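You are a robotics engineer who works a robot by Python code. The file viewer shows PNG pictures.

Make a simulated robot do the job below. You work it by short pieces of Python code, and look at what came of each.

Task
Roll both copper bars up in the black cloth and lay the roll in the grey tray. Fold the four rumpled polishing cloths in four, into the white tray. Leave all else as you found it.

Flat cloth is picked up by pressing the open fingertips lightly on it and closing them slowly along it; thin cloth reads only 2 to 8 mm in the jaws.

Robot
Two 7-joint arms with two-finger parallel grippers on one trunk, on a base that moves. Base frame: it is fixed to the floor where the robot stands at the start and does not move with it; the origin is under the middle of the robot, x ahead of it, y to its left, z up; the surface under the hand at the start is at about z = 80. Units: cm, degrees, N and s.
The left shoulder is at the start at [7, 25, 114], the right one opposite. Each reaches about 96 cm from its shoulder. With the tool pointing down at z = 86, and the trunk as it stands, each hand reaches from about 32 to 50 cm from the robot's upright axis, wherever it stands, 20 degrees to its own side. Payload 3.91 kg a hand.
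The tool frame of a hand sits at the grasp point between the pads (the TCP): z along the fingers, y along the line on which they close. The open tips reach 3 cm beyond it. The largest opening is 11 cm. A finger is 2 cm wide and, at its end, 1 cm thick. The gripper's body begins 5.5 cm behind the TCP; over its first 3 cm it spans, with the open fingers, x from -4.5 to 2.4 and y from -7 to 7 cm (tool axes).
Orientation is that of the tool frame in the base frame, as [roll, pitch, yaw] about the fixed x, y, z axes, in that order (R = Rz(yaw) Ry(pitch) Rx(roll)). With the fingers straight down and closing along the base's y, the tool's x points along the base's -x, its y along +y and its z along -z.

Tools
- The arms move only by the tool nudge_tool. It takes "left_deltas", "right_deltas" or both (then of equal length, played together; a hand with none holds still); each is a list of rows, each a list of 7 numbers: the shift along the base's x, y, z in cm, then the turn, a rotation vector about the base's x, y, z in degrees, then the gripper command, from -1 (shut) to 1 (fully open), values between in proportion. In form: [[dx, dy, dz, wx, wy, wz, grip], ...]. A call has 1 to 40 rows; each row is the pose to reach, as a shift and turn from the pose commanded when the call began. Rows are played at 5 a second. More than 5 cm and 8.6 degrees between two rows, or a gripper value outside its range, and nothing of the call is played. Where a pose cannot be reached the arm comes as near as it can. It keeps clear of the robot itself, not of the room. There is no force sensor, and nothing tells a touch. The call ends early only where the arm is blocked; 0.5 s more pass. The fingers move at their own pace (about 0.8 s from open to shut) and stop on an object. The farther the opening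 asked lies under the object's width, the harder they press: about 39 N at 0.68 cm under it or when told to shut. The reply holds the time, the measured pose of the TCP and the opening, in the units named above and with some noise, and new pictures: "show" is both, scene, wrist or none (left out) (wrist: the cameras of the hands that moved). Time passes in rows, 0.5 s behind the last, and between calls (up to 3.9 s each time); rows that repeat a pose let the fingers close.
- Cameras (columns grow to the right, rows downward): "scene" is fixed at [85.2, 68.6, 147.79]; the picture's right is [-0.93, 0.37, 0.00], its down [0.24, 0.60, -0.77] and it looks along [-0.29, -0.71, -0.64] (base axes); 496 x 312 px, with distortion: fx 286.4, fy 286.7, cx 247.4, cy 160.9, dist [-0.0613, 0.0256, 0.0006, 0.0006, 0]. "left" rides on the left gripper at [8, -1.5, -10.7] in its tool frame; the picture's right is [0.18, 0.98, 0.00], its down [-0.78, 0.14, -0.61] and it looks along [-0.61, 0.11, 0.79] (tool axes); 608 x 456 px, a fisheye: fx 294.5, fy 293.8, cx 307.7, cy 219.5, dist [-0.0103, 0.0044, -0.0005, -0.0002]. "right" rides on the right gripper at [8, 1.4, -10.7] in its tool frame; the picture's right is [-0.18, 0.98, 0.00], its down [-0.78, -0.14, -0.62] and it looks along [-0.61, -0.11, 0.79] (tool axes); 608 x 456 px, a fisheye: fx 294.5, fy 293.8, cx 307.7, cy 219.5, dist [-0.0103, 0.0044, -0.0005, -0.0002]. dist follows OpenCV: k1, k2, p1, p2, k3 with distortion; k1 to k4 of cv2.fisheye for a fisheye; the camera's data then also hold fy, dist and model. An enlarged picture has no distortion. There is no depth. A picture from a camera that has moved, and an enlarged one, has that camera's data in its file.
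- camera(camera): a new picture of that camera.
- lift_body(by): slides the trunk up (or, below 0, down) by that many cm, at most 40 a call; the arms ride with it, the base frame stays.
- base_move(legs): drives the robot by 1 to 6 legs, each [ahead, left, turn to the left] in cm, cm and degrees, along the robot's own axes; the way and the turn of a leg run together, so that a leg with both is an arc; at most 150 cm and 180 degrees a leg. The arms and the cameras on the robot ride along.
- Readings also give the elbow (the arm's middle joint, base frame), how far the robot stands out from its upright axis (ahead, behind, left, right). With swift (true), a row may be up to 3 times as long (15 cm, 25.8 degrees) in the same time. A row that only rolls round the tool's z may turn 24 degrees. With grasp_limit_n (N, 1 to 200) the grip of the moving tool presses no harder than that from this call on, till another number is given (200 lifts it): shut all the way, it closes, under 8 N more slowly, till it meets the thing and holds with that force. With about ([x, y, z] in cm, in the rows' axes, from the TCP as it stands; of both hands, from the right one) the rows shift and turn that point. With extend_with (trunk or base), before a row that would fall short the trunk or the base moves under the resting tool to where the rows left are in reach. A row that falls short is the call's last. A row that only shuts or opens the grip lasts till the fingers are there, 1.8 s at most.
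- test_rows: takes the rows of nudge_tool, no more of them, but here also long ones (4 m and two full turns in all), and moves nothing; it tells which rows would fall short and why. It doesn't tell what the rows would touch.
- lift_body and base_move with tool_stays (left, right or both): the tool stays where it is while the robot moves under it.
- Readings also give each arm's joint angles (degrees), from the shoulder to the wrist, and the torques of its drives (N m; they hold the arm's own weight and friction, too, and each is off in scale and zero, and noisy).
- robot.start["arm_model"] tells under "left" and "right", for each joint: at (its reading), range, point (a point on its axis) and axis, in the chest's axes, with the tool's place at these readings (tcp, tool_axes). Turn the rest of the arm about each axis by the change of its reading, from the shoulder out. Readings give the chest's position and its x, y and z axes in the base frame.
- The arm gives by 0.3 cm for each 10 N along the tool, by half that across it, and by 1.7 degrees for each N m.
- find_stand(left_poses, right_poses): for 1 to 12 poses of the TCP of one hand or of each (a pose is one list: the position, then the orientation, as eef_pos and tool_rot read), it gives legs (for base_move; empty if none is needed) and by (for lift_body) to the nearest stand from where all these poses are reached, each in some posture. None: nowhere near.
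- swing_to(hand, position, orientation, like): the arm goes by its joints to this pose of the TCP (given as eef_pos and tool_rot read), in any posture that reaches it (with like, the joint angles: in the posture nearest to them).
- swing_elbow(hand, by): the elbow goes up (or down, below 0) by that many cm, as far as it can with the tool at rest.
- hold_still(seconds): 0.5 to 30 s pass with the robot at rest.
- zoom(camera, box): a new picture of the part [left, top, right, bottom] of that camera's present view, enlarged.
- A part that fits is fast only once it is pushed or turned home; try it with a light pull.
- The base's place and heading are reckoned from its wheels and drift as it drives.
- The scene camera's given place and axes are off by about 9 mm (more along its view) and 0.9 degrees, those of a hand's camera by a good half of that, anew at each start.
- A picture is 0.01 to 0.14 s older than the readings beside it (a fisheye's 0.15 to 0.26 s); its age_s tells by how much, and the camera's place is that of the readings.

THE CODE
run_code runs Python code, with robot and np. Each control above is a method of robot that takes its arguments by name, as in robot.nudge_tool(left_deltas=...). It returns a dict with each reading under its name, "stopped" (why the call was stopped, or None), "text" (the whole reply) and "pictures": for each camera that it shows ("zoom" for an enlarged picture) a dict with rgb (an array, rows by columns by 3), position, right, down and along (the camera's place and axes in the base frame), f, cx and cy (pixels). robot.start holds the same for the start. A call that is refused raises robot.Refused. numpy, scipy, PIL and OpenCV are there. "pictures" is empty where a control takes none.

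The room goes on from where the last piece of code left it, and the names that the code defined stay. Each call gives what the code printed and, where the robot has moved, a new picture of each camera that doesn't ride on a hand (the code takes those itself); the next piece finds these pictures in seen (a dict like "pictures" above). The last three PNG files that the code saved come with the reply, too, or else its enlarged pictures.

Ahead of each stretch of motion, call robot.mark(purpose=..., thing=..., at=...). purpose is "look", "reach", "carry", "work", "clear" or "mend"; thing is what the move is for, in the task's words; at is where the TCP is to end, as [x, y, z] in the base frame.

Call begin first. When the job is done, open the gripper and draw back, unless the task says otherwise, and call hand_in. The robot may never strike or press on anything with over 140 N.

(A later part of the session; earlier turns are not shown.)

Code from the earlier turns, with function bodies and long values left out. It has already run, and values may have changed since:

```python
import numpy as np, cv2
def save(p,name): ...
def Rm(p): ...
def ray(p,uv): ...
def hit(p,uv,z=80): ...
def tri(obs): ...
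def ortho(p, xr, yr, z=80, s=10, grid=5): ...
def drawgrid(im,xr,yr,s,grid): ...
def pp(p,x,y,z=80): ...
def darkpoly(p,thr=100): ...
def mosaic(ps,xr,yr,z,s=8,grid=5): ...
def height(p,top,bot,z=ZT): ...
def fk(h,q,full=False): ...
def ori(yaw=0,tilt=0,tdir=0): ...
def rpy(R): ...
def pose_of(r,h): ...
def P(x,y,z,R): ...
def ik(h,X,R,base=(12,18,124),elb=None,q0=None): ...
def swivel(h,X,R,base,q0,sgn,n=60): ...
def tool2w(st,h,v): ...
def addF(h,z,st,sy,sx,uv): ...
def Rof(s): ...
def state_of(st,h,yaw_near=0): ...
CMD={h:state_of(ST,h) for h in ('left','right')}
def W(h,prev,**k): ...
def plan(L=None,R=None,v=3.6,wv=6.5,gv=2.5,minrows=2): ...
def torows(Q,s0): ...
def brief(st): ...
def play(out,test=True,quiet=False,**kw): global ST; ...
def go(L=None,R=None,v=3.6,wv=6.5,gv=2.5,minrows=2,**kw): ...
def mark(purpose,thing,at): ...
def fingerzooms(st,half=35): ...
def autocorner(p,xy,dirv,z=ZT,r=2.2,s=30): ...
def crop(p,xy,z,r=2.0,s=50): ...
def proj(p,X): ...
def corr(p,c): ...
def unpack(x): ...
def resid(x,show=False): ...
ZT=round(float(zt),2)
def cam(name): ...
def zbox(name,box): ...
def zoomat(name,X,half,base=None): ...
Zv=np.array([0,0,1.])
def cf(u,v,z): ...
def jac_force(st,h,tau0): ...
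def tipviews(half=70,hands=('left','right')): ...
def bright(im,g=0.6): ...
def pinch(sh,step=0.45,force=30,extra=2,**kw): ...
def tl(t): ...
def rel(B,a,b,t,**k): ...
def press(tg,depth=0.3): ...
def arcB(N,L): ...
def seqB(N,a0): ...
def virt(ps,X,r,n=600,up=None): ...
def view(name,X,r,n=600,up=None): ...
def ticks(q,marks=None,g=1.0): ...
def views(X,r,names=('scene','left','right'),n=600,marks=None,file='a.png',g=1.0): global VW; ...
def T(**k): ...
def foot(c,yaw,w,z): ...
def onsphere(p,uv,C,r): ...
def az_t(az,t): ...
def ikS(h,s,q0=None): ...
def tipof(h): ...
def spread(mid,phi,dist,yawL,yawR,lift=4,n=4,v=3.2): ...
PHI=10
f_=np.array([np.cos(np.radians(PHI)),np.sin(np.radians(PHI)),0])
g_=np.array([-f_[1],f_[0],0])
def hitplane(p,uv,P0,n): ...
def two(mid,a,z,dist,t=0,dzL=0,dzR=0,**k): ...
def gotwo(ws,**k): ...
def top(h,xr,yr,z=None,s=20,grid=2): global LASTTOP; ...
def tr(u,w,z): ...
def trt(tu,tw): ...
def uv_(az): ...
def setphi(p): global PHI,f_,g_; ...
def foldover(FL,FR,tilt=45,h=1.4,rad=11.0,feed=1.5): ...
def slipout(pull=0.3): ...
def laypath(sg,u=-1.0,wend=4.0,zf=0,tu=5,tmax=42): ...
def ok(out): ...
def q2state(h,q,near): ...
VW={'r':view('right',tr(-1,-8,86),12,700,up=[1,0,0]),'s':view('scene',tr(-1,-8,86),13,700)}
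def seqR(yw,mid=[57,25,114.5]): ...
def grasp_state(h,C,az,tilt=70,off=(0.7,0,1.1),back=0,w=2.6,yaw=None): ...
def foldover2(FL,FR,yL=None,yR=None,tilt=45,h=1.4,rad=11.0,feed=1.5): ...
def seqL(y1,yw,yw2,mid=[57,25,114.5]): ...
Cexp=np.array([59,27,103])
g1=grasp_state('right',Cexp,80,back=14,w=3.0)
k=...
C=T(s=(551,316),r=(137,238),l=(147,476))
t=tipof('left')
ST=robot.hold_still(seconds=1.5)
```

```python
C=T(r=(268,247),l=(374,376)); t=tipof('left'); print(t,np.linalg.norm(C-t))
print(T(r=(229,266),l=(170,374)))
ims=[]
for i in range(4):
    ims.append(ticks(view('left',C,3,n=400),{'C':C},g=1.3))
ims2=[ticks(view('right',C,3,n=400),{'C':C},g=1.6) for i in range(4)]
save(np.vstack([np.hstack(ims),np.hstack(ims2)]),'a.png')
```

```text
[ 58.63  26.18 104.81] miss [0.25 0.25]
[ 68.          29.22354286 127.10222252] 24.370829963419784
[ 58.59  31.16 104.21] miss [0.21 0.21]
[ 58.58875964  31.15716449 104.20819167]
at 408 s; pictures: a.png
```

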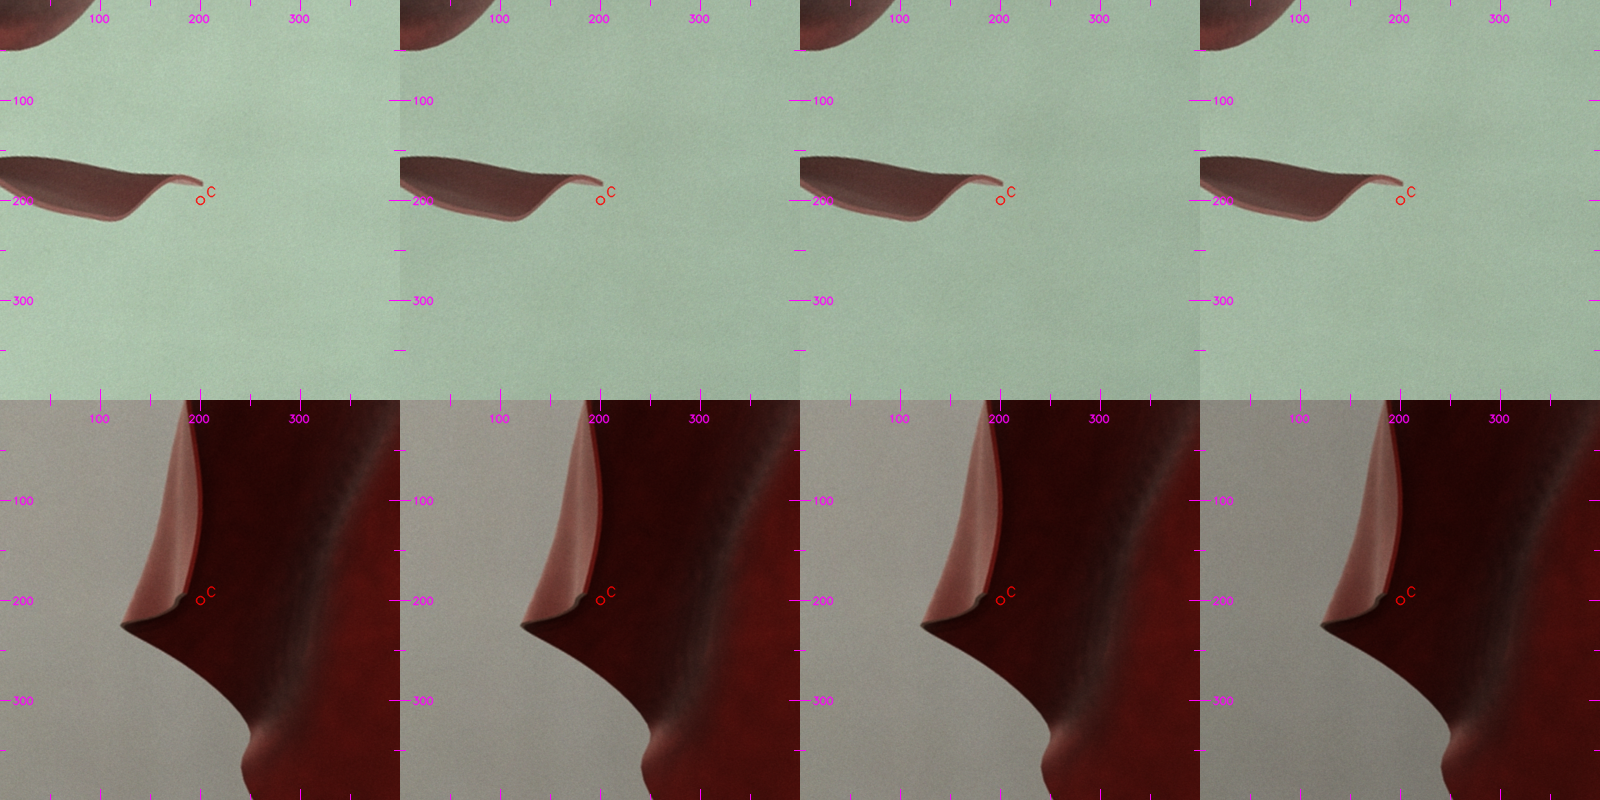

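```python
C=np.array([58.4,26.2,104.85]); off=(0.7,-0.15,1.1)
gA_=grasp_state('right',C,82,off=off,back=5,w=2.3); gB_=grasp_state('right',C,82,off=off,w=2.3)
mark('reach','red polishing cloth',gB_['p'])
go(R=[dict(**gA_,v=2.5),dict(**gB_,v=1.5)])
views(C,4,names=('right','left'),n=800,file='b.png',g=1.4,marks={'C':C})
```

```text
rows 8
L at [67.91, 30.25, 130.09, 56.99, -0.15, -14.86, 0.16] err [-0.09, 0.25, 0.09, -0.01, -0.15, 0.14] q [136, 34, -118, 95, 136, -78, 108] elb [43, 63, 148]
R at [58.1, 25.51, 105.85, 81.72, 9.79, 69.11, 2.32] err [-0.04, 0.08, -0.03, -0.28, 0.05, -0.21] q [44, 28, -58, 122, 66, -45, -9] elb [45, -25, 98]
t 410.4 stopped None chest z 123.82
at 411 s; pictures: scene, b.png
```

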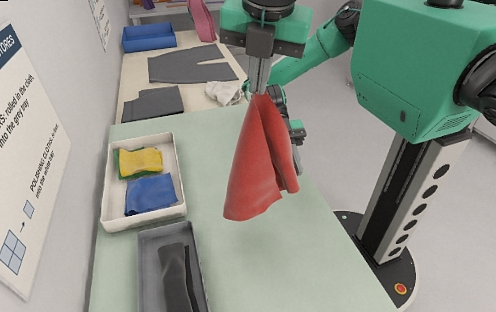

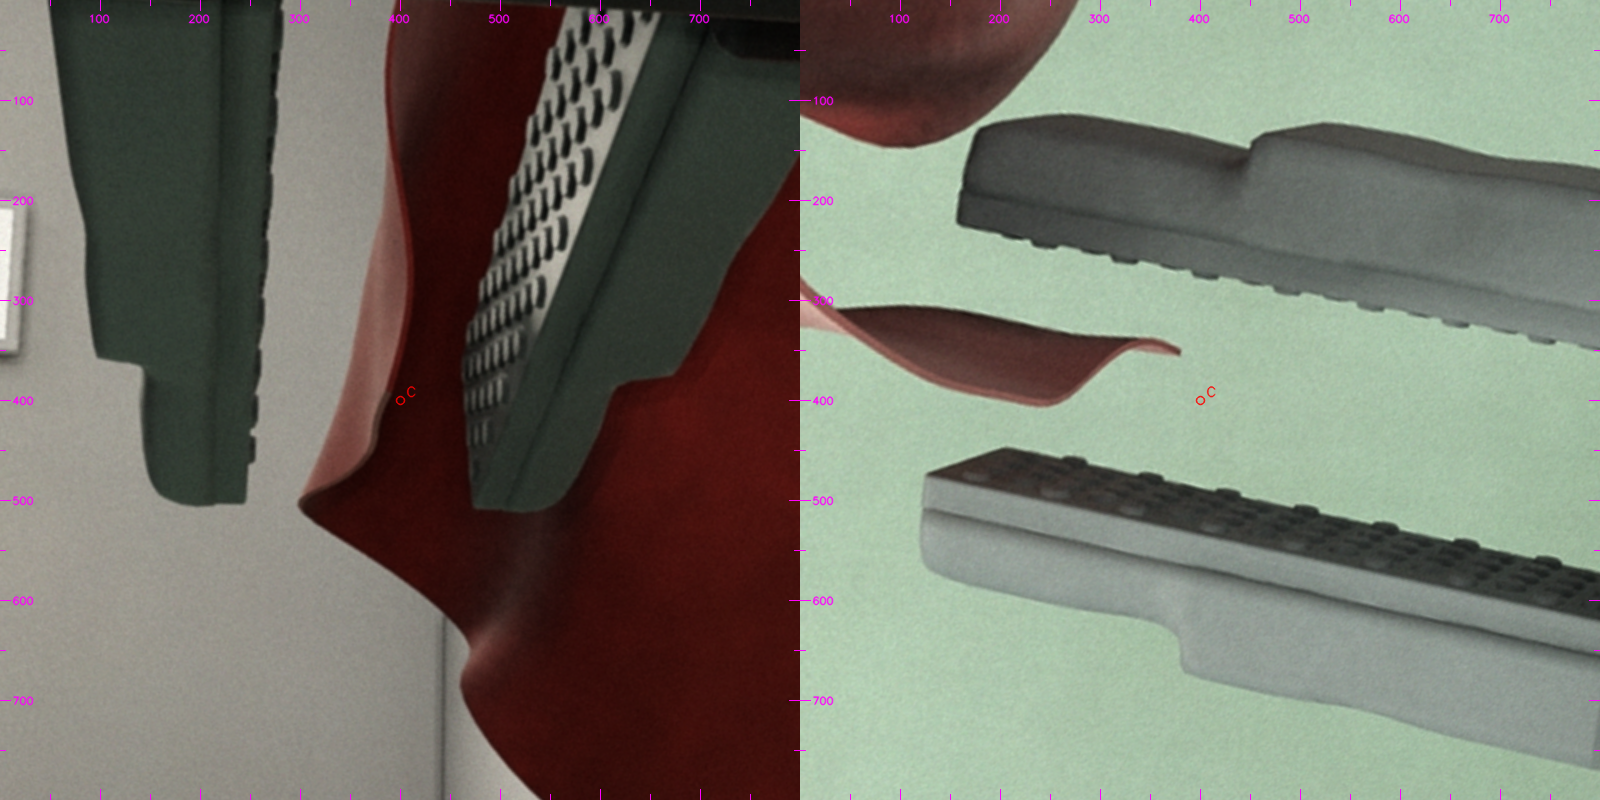

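```python
pinch({'right':[0,0,0]},step=0.8,force=30,extra=2)
print(np.linalg.norm(tipof('left')-tipof('right')))
def seqB2(h,yw,yw2,mid):
    i=0 if h=='left' else 1
    L_=[dict(tip=two(mid,0,114.5,25.2)[i]['tip'],yaw=yw,tx=0,ty=0)]
    L_+=[two(mid,a,z,25)[i] for a,z in ((.6,112.6),(5.5,109.3),(11.3,103.6),(16.5,98))]
    F=np.array([mid[0],mid[1],85])+(12.4-24.8*i)*g_+8.5*f_
    for a,z,t in ((7.3,9.7,13),(3,6.2,29),(0.6,3,42),(0,1.4,45),(-3.8,1.8,45),(-5,5.4,32)): L_.append(dict(tip=F+a*f_+z*Zv,yaw=yw+(yw2-yw)*min(1,t/42) if a>-4 else yw2,**az_t(PHI,t)))
    return L_
for phi,y1,y2 in ((-12,78,66),(-20,70,70)):
    setphi(phi); mid=[57,26,114.5]
    Ls=seqB2('left',y1,y2,mid); Rs=seqB2('right',90+phi,90+phi,mid)
    print(phi,ok(plan(L=Ls,R=Rs)))
    for h,S in (('left',Ls),('right',Rs)):
        s=CMD[h].copy(); q=ST[h+'_joint angles']; o=[]
        for k in S:
            s=W(h,s,**k); r=ikS(h,s,q); q=r[0] if isinstance(r,tuple) else r; o.append([int(v) for v in q[4:]])
        print(h,o)
views(C,4,names=('right','left'),n=600,file='b.png',g=1.4)
```

```text
rows 4
L at [67.91, 30.24, 130.1, 56.99, -0.15, -14.86, 0.16] err [-0.09, 0.24, 0.1, -0.01, -0.15, 0.14] q [136, 34, -118, 95, 136, -78, 108] elb [43, 63, 148]
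R at [58.11, 25.38, 105.9, 81.98, 10.04, 69.38, 0.16] err [-0.03, -0.05, 0.02, -0.02, 0.3, 0.06] q [44, 28, -58, 122, 66, -44, -10] elb [44, -25, 98]
t 412.7 stopped None chest z 123.82
24.195496238410442
-12 every row is in reach
left [[122, -70, 136], [121, -68, 136], [119, -65, 134], [117, -61, 130], [117, -59, 126], [98, -43, 139], [51, -46, 167], [20, -56, 172], [13, -58, 172], [9, -61, 172], [37, -62, 160]]
right [[100, -109, 19], [97, -108, 17], [92, -106, 9], [85, -101, -1], [80, -96, -10], [65, -92, -2], [43, -94, 12], [24, -99, 22], [19, -100, 24], [18, -106, 27], [36, -104, 22]]
-20 every row is in reach
left [[122, -71, 127], [120, -69, 128], [119, -66, 126], [117, -63, 123], [117, -61, 119], [100, -44, 134], [54, -44, 164], [23, -50, 172], [16, -51, 172], [13, -53, 172], [40, -58, 160]]
right [[101, -107, 30], [99, -106, 28], [93, -104, 20], [86, -100, 9], [81, -95, 0], [65, -93, 8], [45, -98, 23], [28, -105, 32], [24, -107, 34], [24, -112, 37], [39, -109, 33]]
at 413 s; pictures: scene, b.png
```

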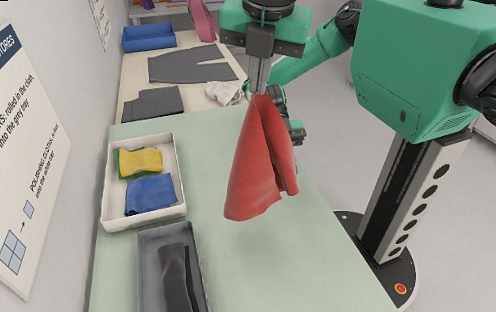

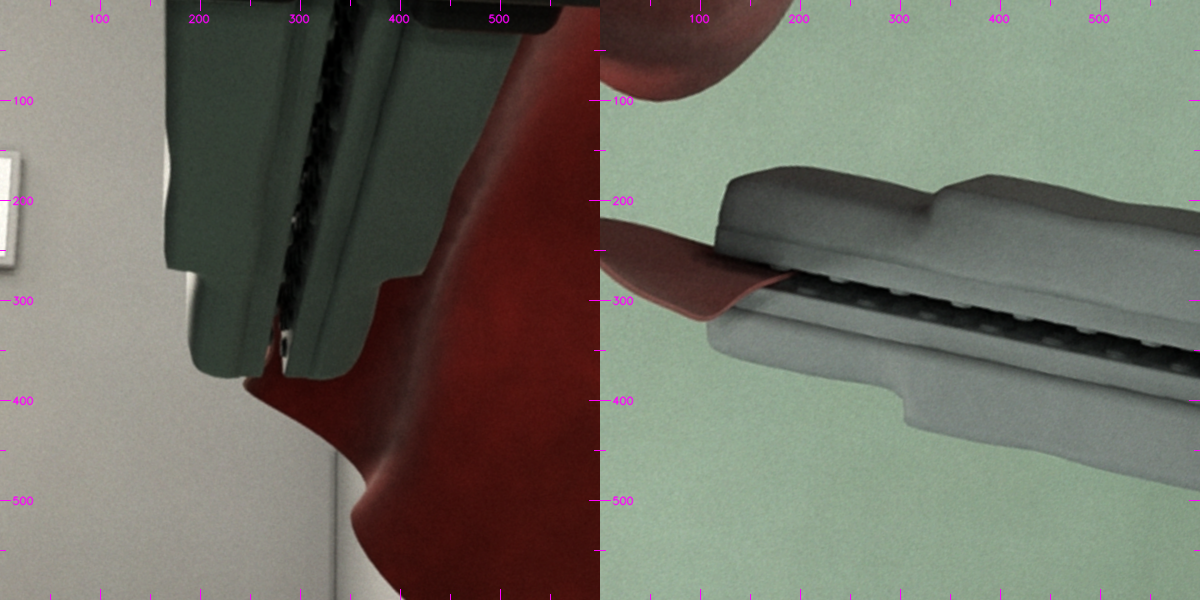

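```python
setphi(-12); mid=[57,26,114.5]
mark('work','red polishing cloth',two(mid,0,117.5,24.7)[1]['tip'])
spread(mid,PHI,24.7,76,78)
ST=robot.hold_still(seconds=0.5)
views([57,26,102],20,names=('scene',),n=900,file='b.png',g=1.1)
save(np.hstack([cam('left')['rgb'],cam('right')['rgb']]),'a.png')
```

```text
rows 12
L at [59.44, 38.18, 117.62, 75.7, -0.19, 0.05, 0.16] err [-0.13, 0.1, 0.12, -0.3, -0.19, 0.05] q [137, 44, -125, 120, 119, -76, 137] elb [40, 69, 145]
R at [54.45, 13.96, 117.49, 78.0, -0.08, 0.12, 0.16] err [0.02, 0.04, -0.01, 0.0, -0.08, 0.12] q [95, 24, -74, 118, 103, -103, 18] elb [56, -22, 128]
t 416.3 stopped None chest z 123.81
at 417 s; pictures: scene, b.png, a.png
```

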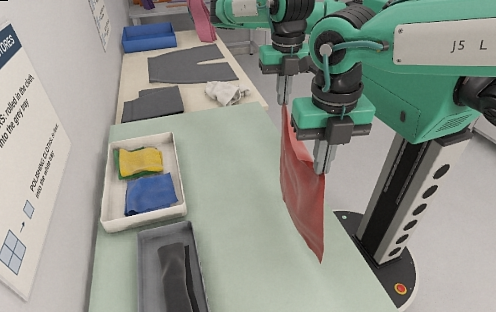

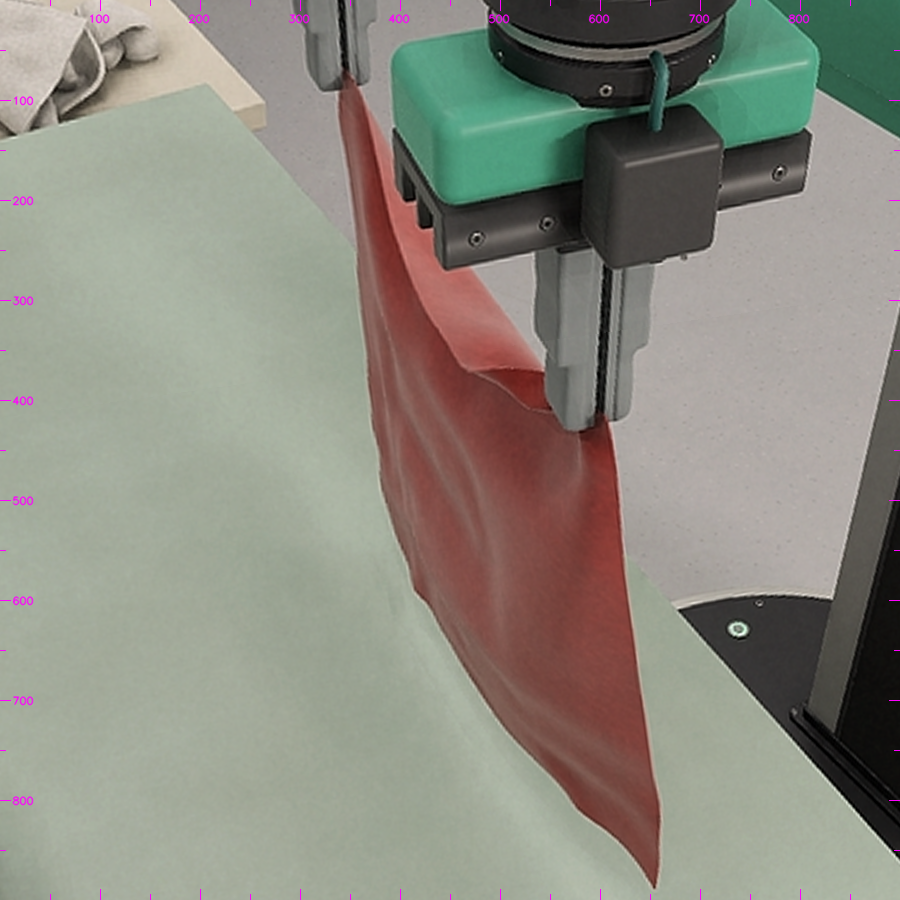

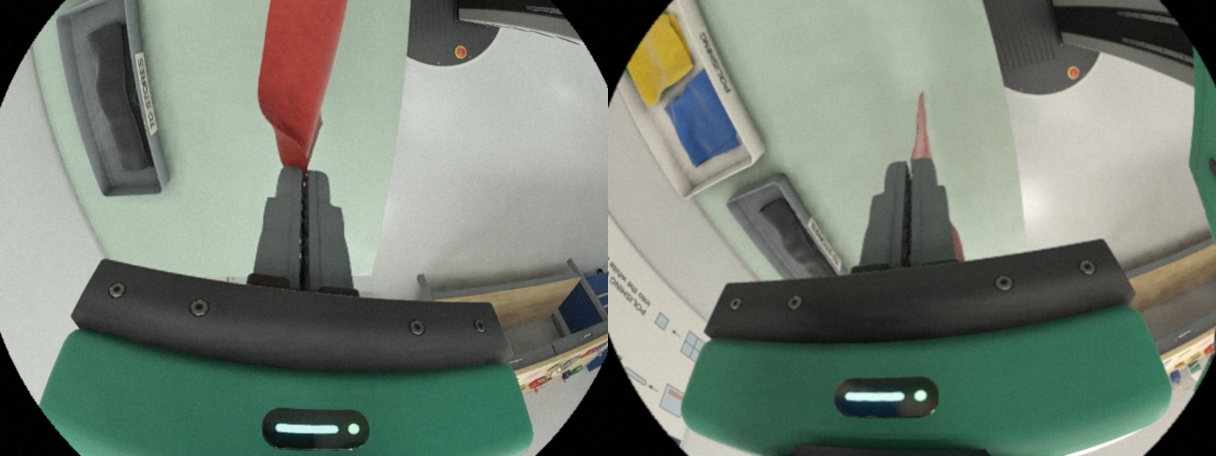

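```python
P0=np.array([57,26,100.])
bl=hitplane(VW['s'],(655,887),P0,f_); print(bl)
qs=VW['s']
views([55,13,88],5,names=('scene','right'),n=600,file='b.png',g=1.2)
vr=dict(VW)
views(bl,5,names=('scene','left'),n=600,file='a.png',g=1.2)
```

```text
[61.31999287 46.32396853 97.70164776]
at 417 s; pictures: b.png, a.png
```

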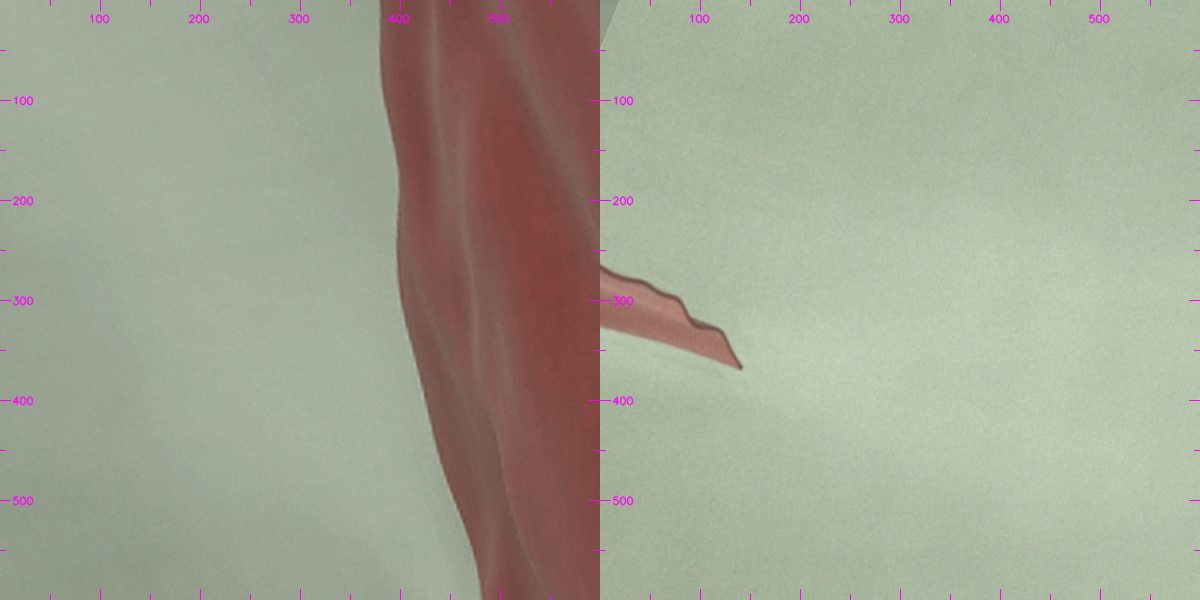

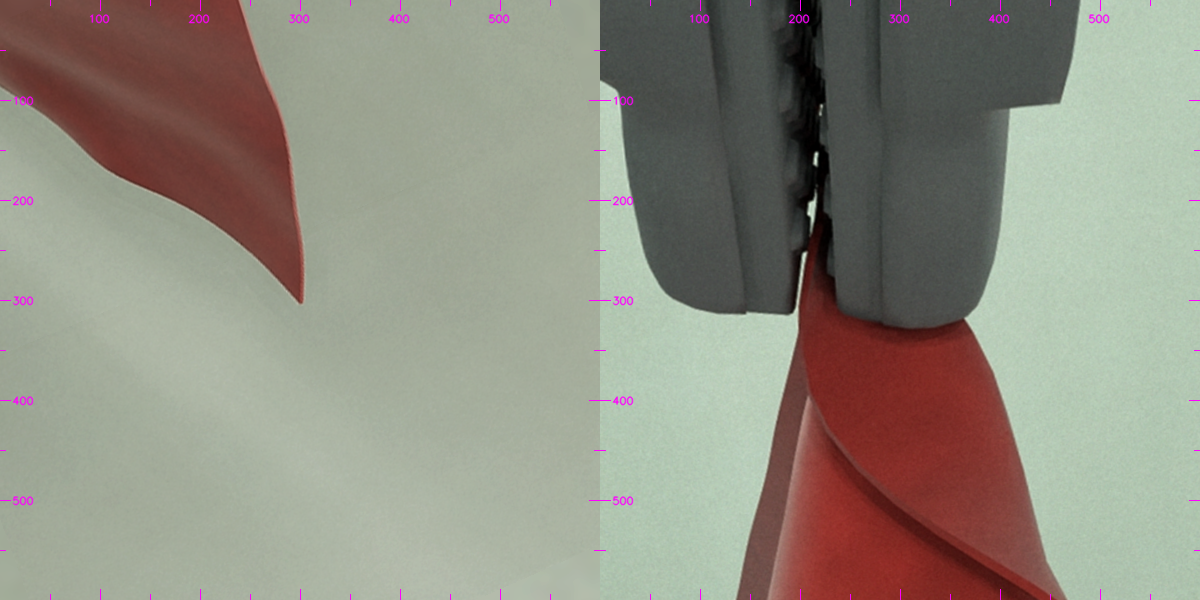

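```python
print(onsphere(VW['s'],(301,303),tipof('left'),25.7),onsphere(vr['r'],(142,369),tipof('right'),25.5))
mark('work','red polishing cloth',two(mid,16.5,101,25.3)[1]['tip'])
ws=[two(mid,.6,112.6,25.1),two(mid,5.5,109.3,25.3),two(mid,11.3,103.6,25.3),two(mid,16.5,98,25.3)]
gotwo(ws,v=2)
a=top('scene',(52,80),(4,46),s=20); b_=top('right',(52,80),(4,24),s=20); c_=top('left',(52,80),(28,46),s=20)
save(np.hstack([a,c_,b_]),'a.png')
```

```text
[57.40280338 42.69691995 89.31094748] [53.80649169 15.45172246 89.05374633]
rows 14
L at [75.61, 35.05, 101.09, 76.1, 0.12, 0.07, 0.16] err [-0.16, 0.11, 0.09, 0.1, 0.12, 0.07] q [110, 30, -125, 92, 108, -66, 129] elb [53, 61, 135]
R at [70.45, 10.21, 101.01, 77.9, 0.12, 0.08, 0.16] err [-0.06, 0.01, 0.01, -0.1, 0.12, 0.08] q [85, 27, -88, 97, 85, -90, -8] elb [55, -24, 121]
t 420.4 stopped None chest z 123.72
at 421 s; pictures: scene, a.png
```

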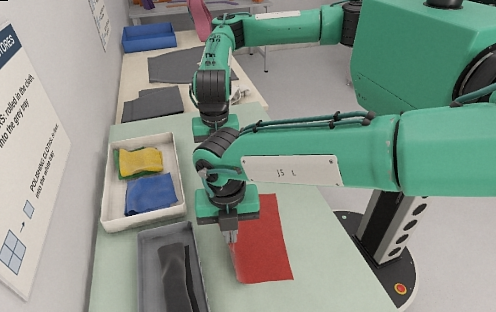

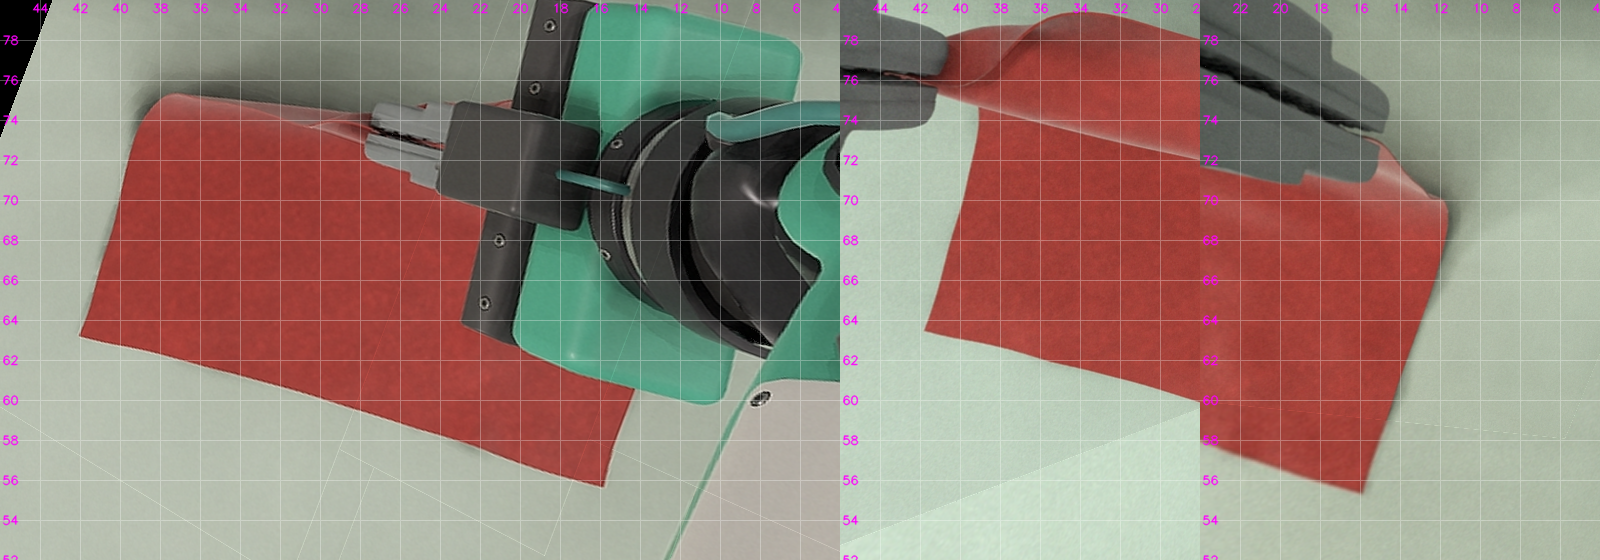

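```python
setphi(-16.7)
Lc=np.array([63.5,41.8,ZT]); Rc=np.array([55.3,15.85,ZT])
FL=Lc+4.1*f_-2.0*g_; FR=Rc+4.5*f_+0.5*g_; print(FL,FR,np.linalg.norm(FL-FR))
k=foldover2(FL,FR,yL=63,yR=73.3,rad=10.5,feed=1.2); r=ok(plan(**k)); print(r)
if 'every row' in r:
    mark('work','red polishing cloth',FR-2.1*f_+3.6*Zv)
    go(**k)
    a=top('scene',(52,80),(6,46),s=22); b_=top('right',(52,80),(6,24),s=22); c_=top('left',(52,80),(28,46),s=22)
    save(np.hstack([a,c_,b_]),'a.png')
    save(np.hstack([ticks(view('left',FL,6,n=700)),ticks(view('right',FR,6,n=700))]),'b.png')
```

```text
[66.85235119 38.70617688 84.96      ] [59.75388149 15.03578891 84.96      ] 24.711850169622615
every row is in reach
rows 13
L at [64.66, 39.46, 88.4, 63.2, 43.22, -12.77, 0.16] err [-0.16, 0.14, 0.08, 0.2, 0.12, 0.16] q [70, 59, -106, 125, 12, -53, 161] elb [40, 76, 116]
R at [57.66, 15.72, 88.65, 73.28, 42.75, -13.07, 0.16] err [-0.06, 0.07, 0.01, -0.02, -0.36, -0.14] q [76, 11, -114, 118, 30, -104, 41] elb [57, -14, 113]
t 423.8 stopped None chest z 123.76
at 424 s; pictures: scene, a.png, b.png
```

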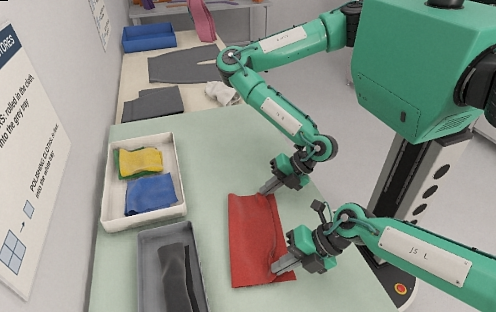

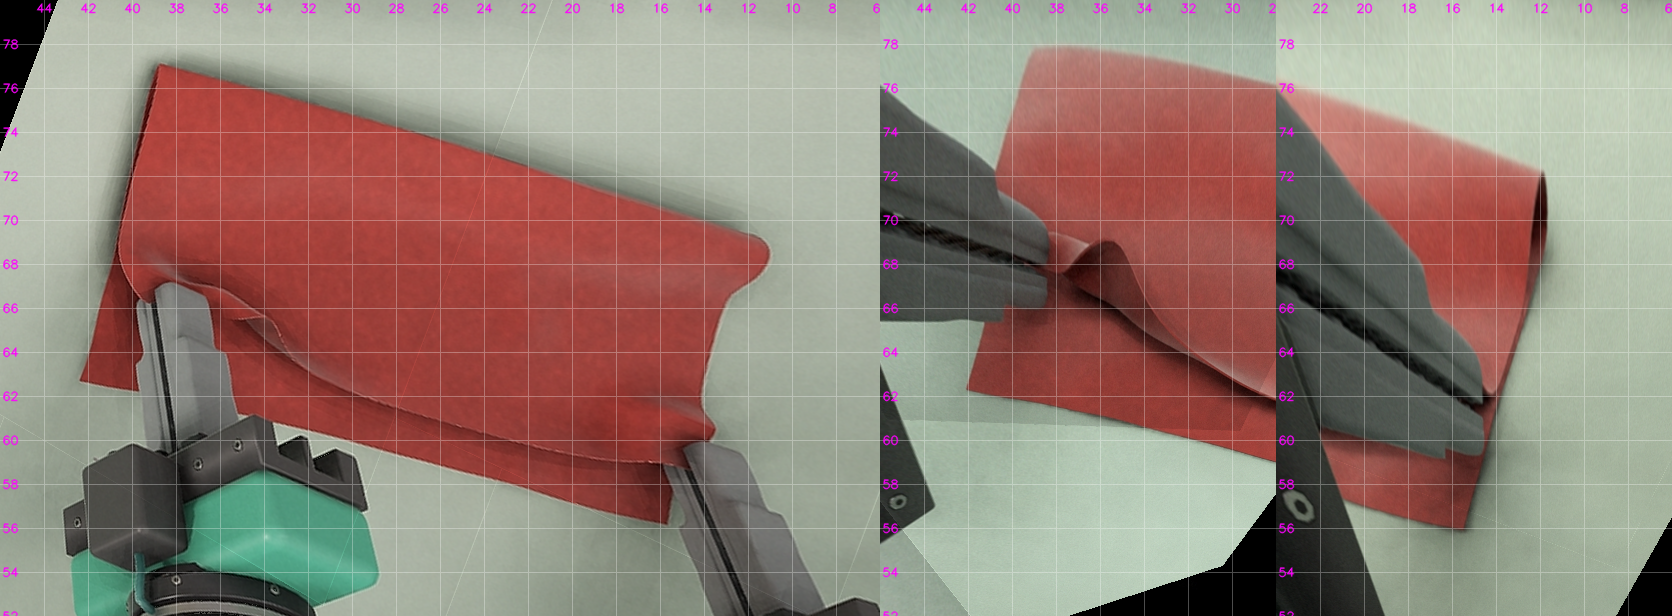

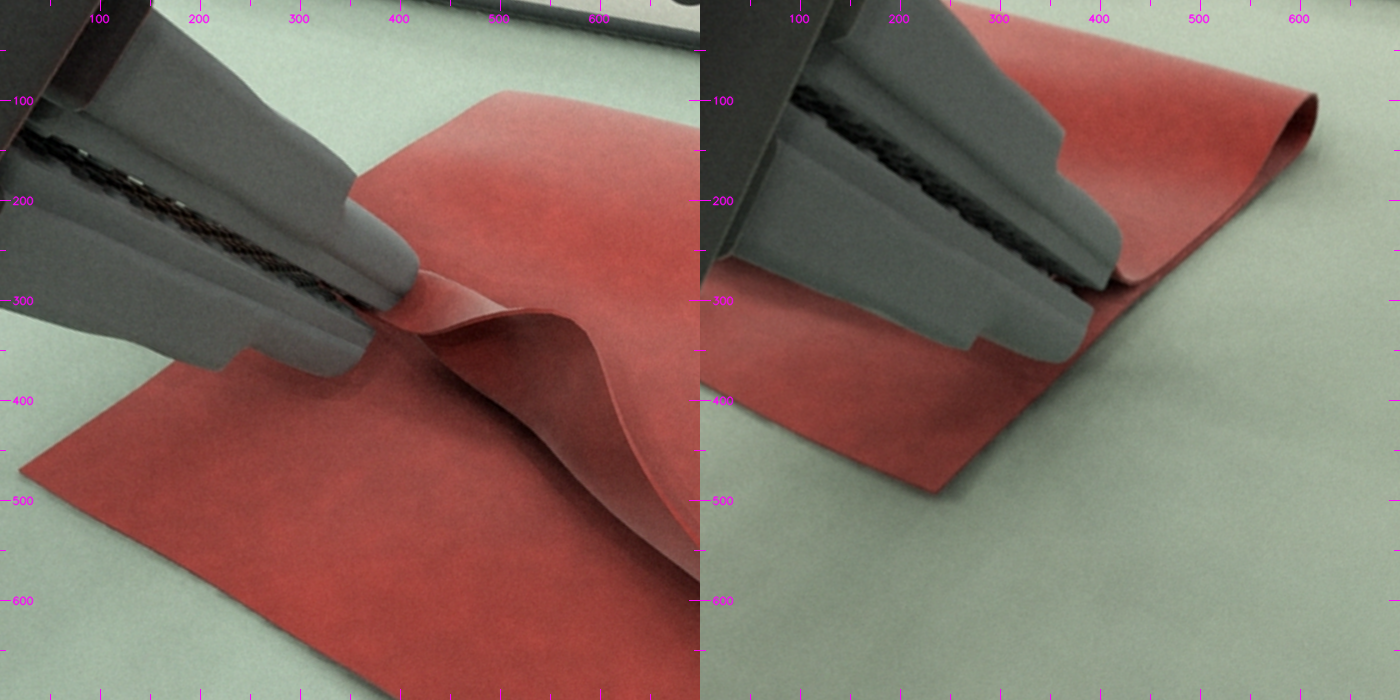

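```python
tl_,tr_=tipof('left'),tipof('right')
mark('work','red polishing cloth',CMD['right'][:3]-0.9*f_)
go(L=[dict(tip=tl_-1.1*f_+0.7*Zv+0.15*g_,v=0.8),dict(tip=tl_-2.2*f_+0.3*g_,v=0.8)],R=[dict(tip=tr_-0.45*f_+0.5*Zv,v=0.8),dict(tip=tr_-0.9*f_,v=0.8)])
a=top('scene',(52,80),(6,46),s=22); b_=top('right',(52,80),(6,24),s=22); c_=top('left',(52,80),(28,46),s=22)
save(np.hstack([a,c_,b_]),'a.png')
```

```text
rows 5
L at [62.65, 40.44, 88.4, 63.1, 43.2, -12.84, 0.16] err [-0.15, 0.2, 0.08, 0.1, 0.1, 0.09] q [65, 62, -102, 128, 11, -53, 159] elb [37, 77, 115]
R at [56.79, 15.92, 88.65, 73.28, 42.75, -13.07, 0.16] err [-0.07, 0.02, 0.01, -0.02, -0.36, -0.14] q [75, 11, -114, 119, 30, -105, 42] elb [57, -13, 113]
t 425.1 stopped None chest z 123.75
at 425 s; pictures: scene, a.png
```

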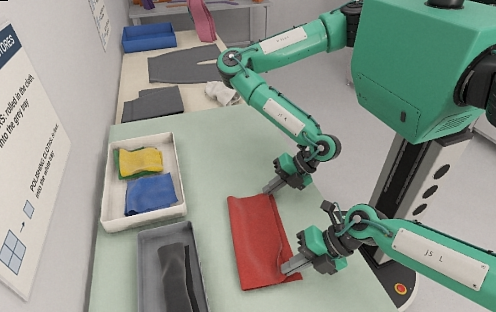

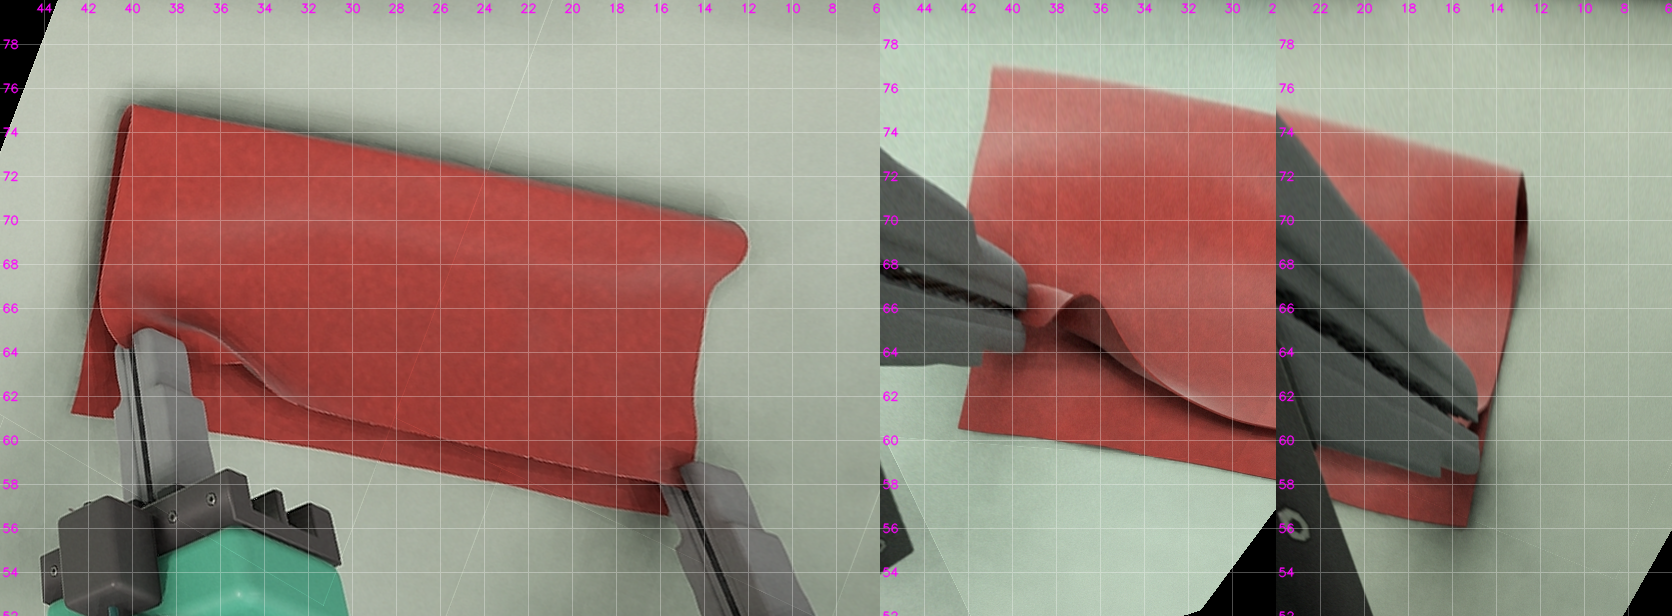

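```python
o=slipout(pull=0.4)
mark('clear','red polishing cloth',o['right'][-1]['tip']+[-1.6,0,2.5])
go(L=o['left'],R=o['right'],grasp_limit_n=39)
a=top('scene',(52,80),(8,46),s=26)
save(a,'a.png')
save(np.hstack([ticks(view('left',[64,40,ZT],7,n=700),g=1.2),ticks(view('right',[59,17,ZT],7,n=700),g=1.2)]),'b.png')
```

```text
rows 8
L at [58.36, 41.67, 92.82, 62.94, 30.68, -9.17, 1.32] err [-0.16, 0.15, 0.08, -0.06, 0.03, 0.02] q [74, 66, -102, 136, 36, -62, 147] elb [36, 78, 118]
R at [52.47, 17.31, 93.06, 73.5, 30.68, -9.09, 1.32] err [-0.11, 0.12, -0.0, 0.2, 0.03, 0.11] q [82, 10, -109, 125, 48, -101, 45] elb [58, -13, 117]
t 427.6 stopped None chest z 123.75
at 428 s; pictures: scene, a.png, b.png
```

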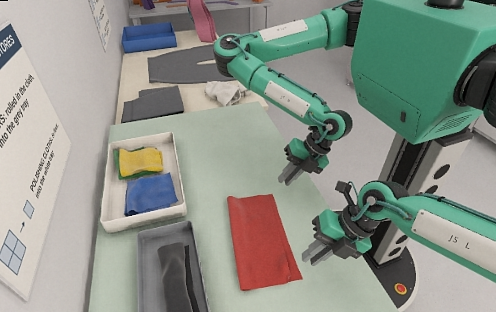

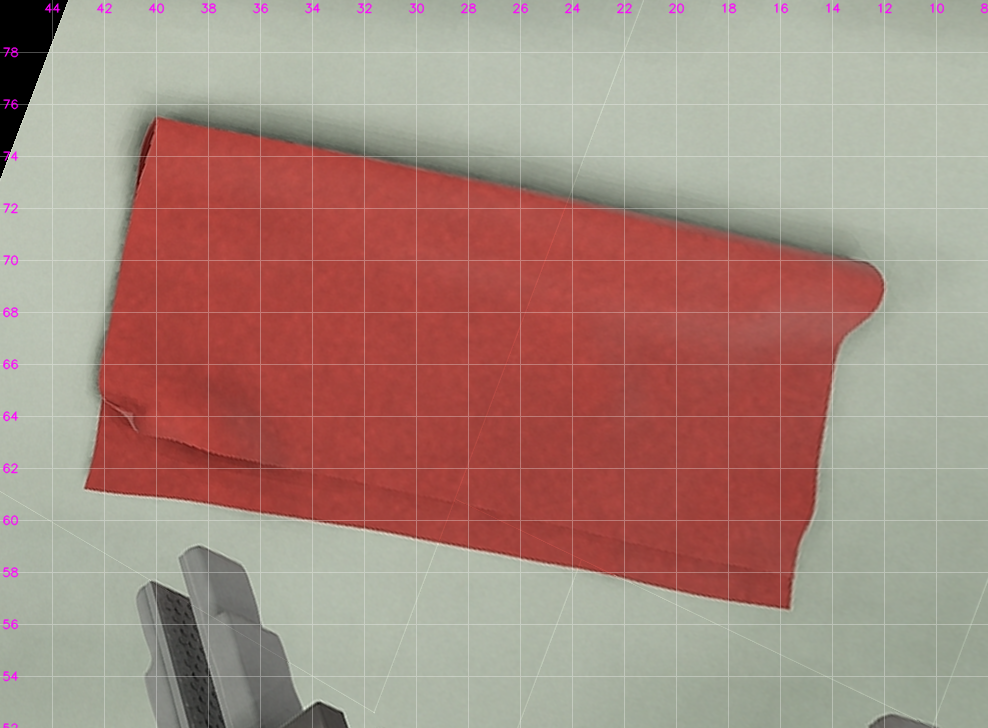

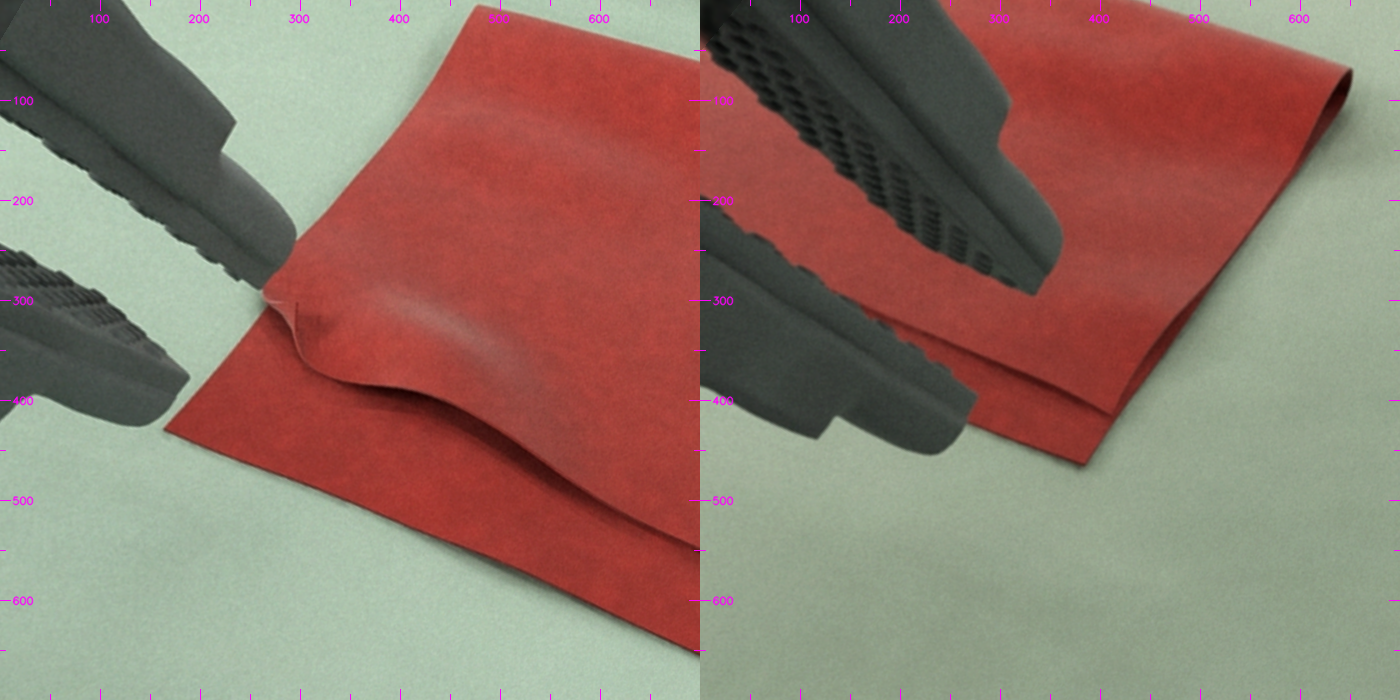

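```python
M=np.array([66.3,27.9,ZT])
mark('reach','red polishing cloth',[M[0],M[1],91.5])
k=dict(L=[dict(p=[55,47,99],yaw=50,tx=24,ty=-6,w=2.5),dict(p=[53,56,106],yaw=20,tx=15,ty=0,w=4.0)],
       R=[dict(p=[59,22,96.5],yaw=33,tx=14,ty=-4,w=3.2),dict(p=[M[0],M[1],91.5],yaw=-10,tx=0,ty=0,w=4.6)])
print(ok(plan(**k,wv=7.5)))
go(**k,wv=7.5)
a=top('right',(52,80),(8,46),s=26); save(a,'a.png')
```

```text
every row is in reach
rows 14
L at [52.89, 56.15, 106.08, 20.06, 14.92, 0.02, 3.96] err [-0.11, 0.15, 0.08, 0.06, -0.08, 0.02] q [95, 89, -93, 138, 80, -81, 70] elb [22, 82, 124]
R at [66.26, 27.94, 91.44, -10.1, -0.04, -0.2, 4.52] err [-0.04, 0.04, -0.06, -0.1, -0.04, -0.2] q [68, 3, -81, 83, 67, -94, 87] elb [56, -8, 109]
t 430.9 stopped None chest z 123.74
at 431 s; pictures: scene, a.png
```

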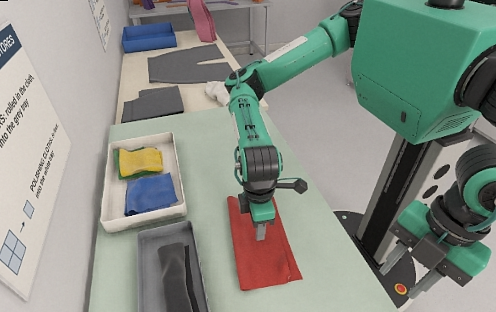

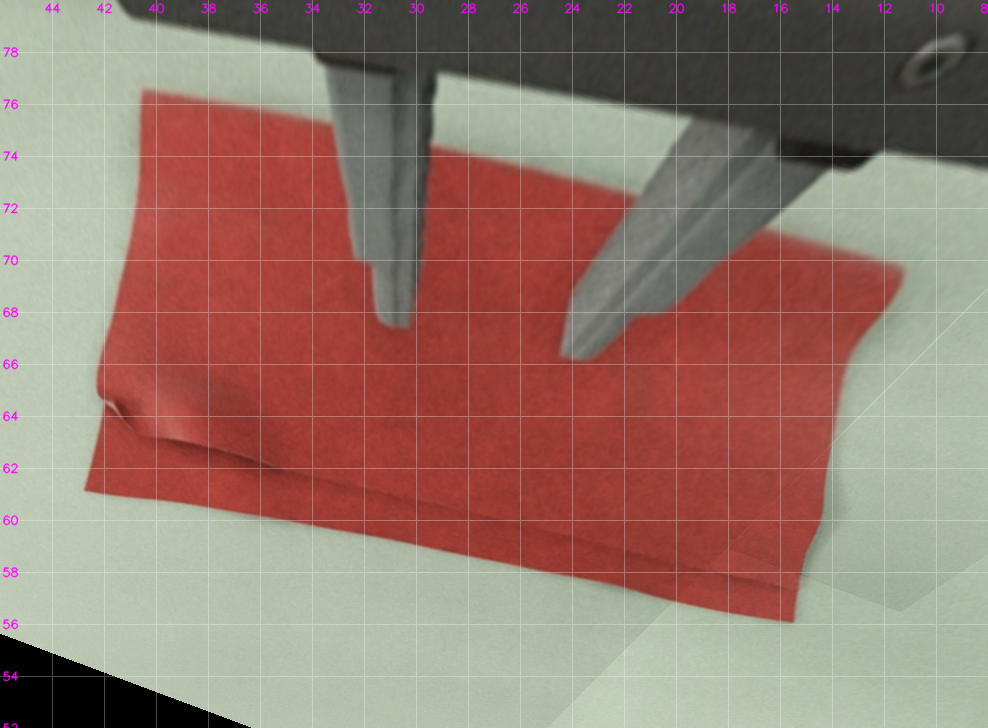

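```python
M=np.array([66.1,27.8,ZT])
mark('reach','red polishing cloth',[M[0],M[1],88])
press({'right':dict(x=M[0],y=M[1],z=88.25,yaw=-10.2,w=4.6)},0.32)
pinch({'right':[0,0,0]},step=0.45)
views([M[0],M[1],85.5],9,names=('scene','right'),n=800,file='b.png',g=1.2)
a=top('scene',(52,80),(8,46),s=22); b_=top('right',(52,80),(8,46),s=22)
save(np.hstack([a,b_]),'a.png')
```

```text
contact z {'right': 88.22} give {'right': np.float64(0.29)} adjusted 0
rows 12
L at [52.87, 56.12, 106.09, 20.16, 14.92, 0.05, 3.96] err [-0.13, 0.12, 0.09, 0.16, -0.08, 0.05] q [95, 89, -93, 138, 80, -81, 70] elb [22, 82, 124]
R at [66.11, 27.92, 88.22, -10.2, -0.23, -0.16, 0.2] err [0.01, 0.12, 0.29, 0.0, -0.23, -0.16] q [65, 3, -82, 81, 64, -92, 86] elb [55, -8, 107]
t 436.7 stopped None chest z 123.75
at 437 s; pictures: scene, b.png, a.png
```

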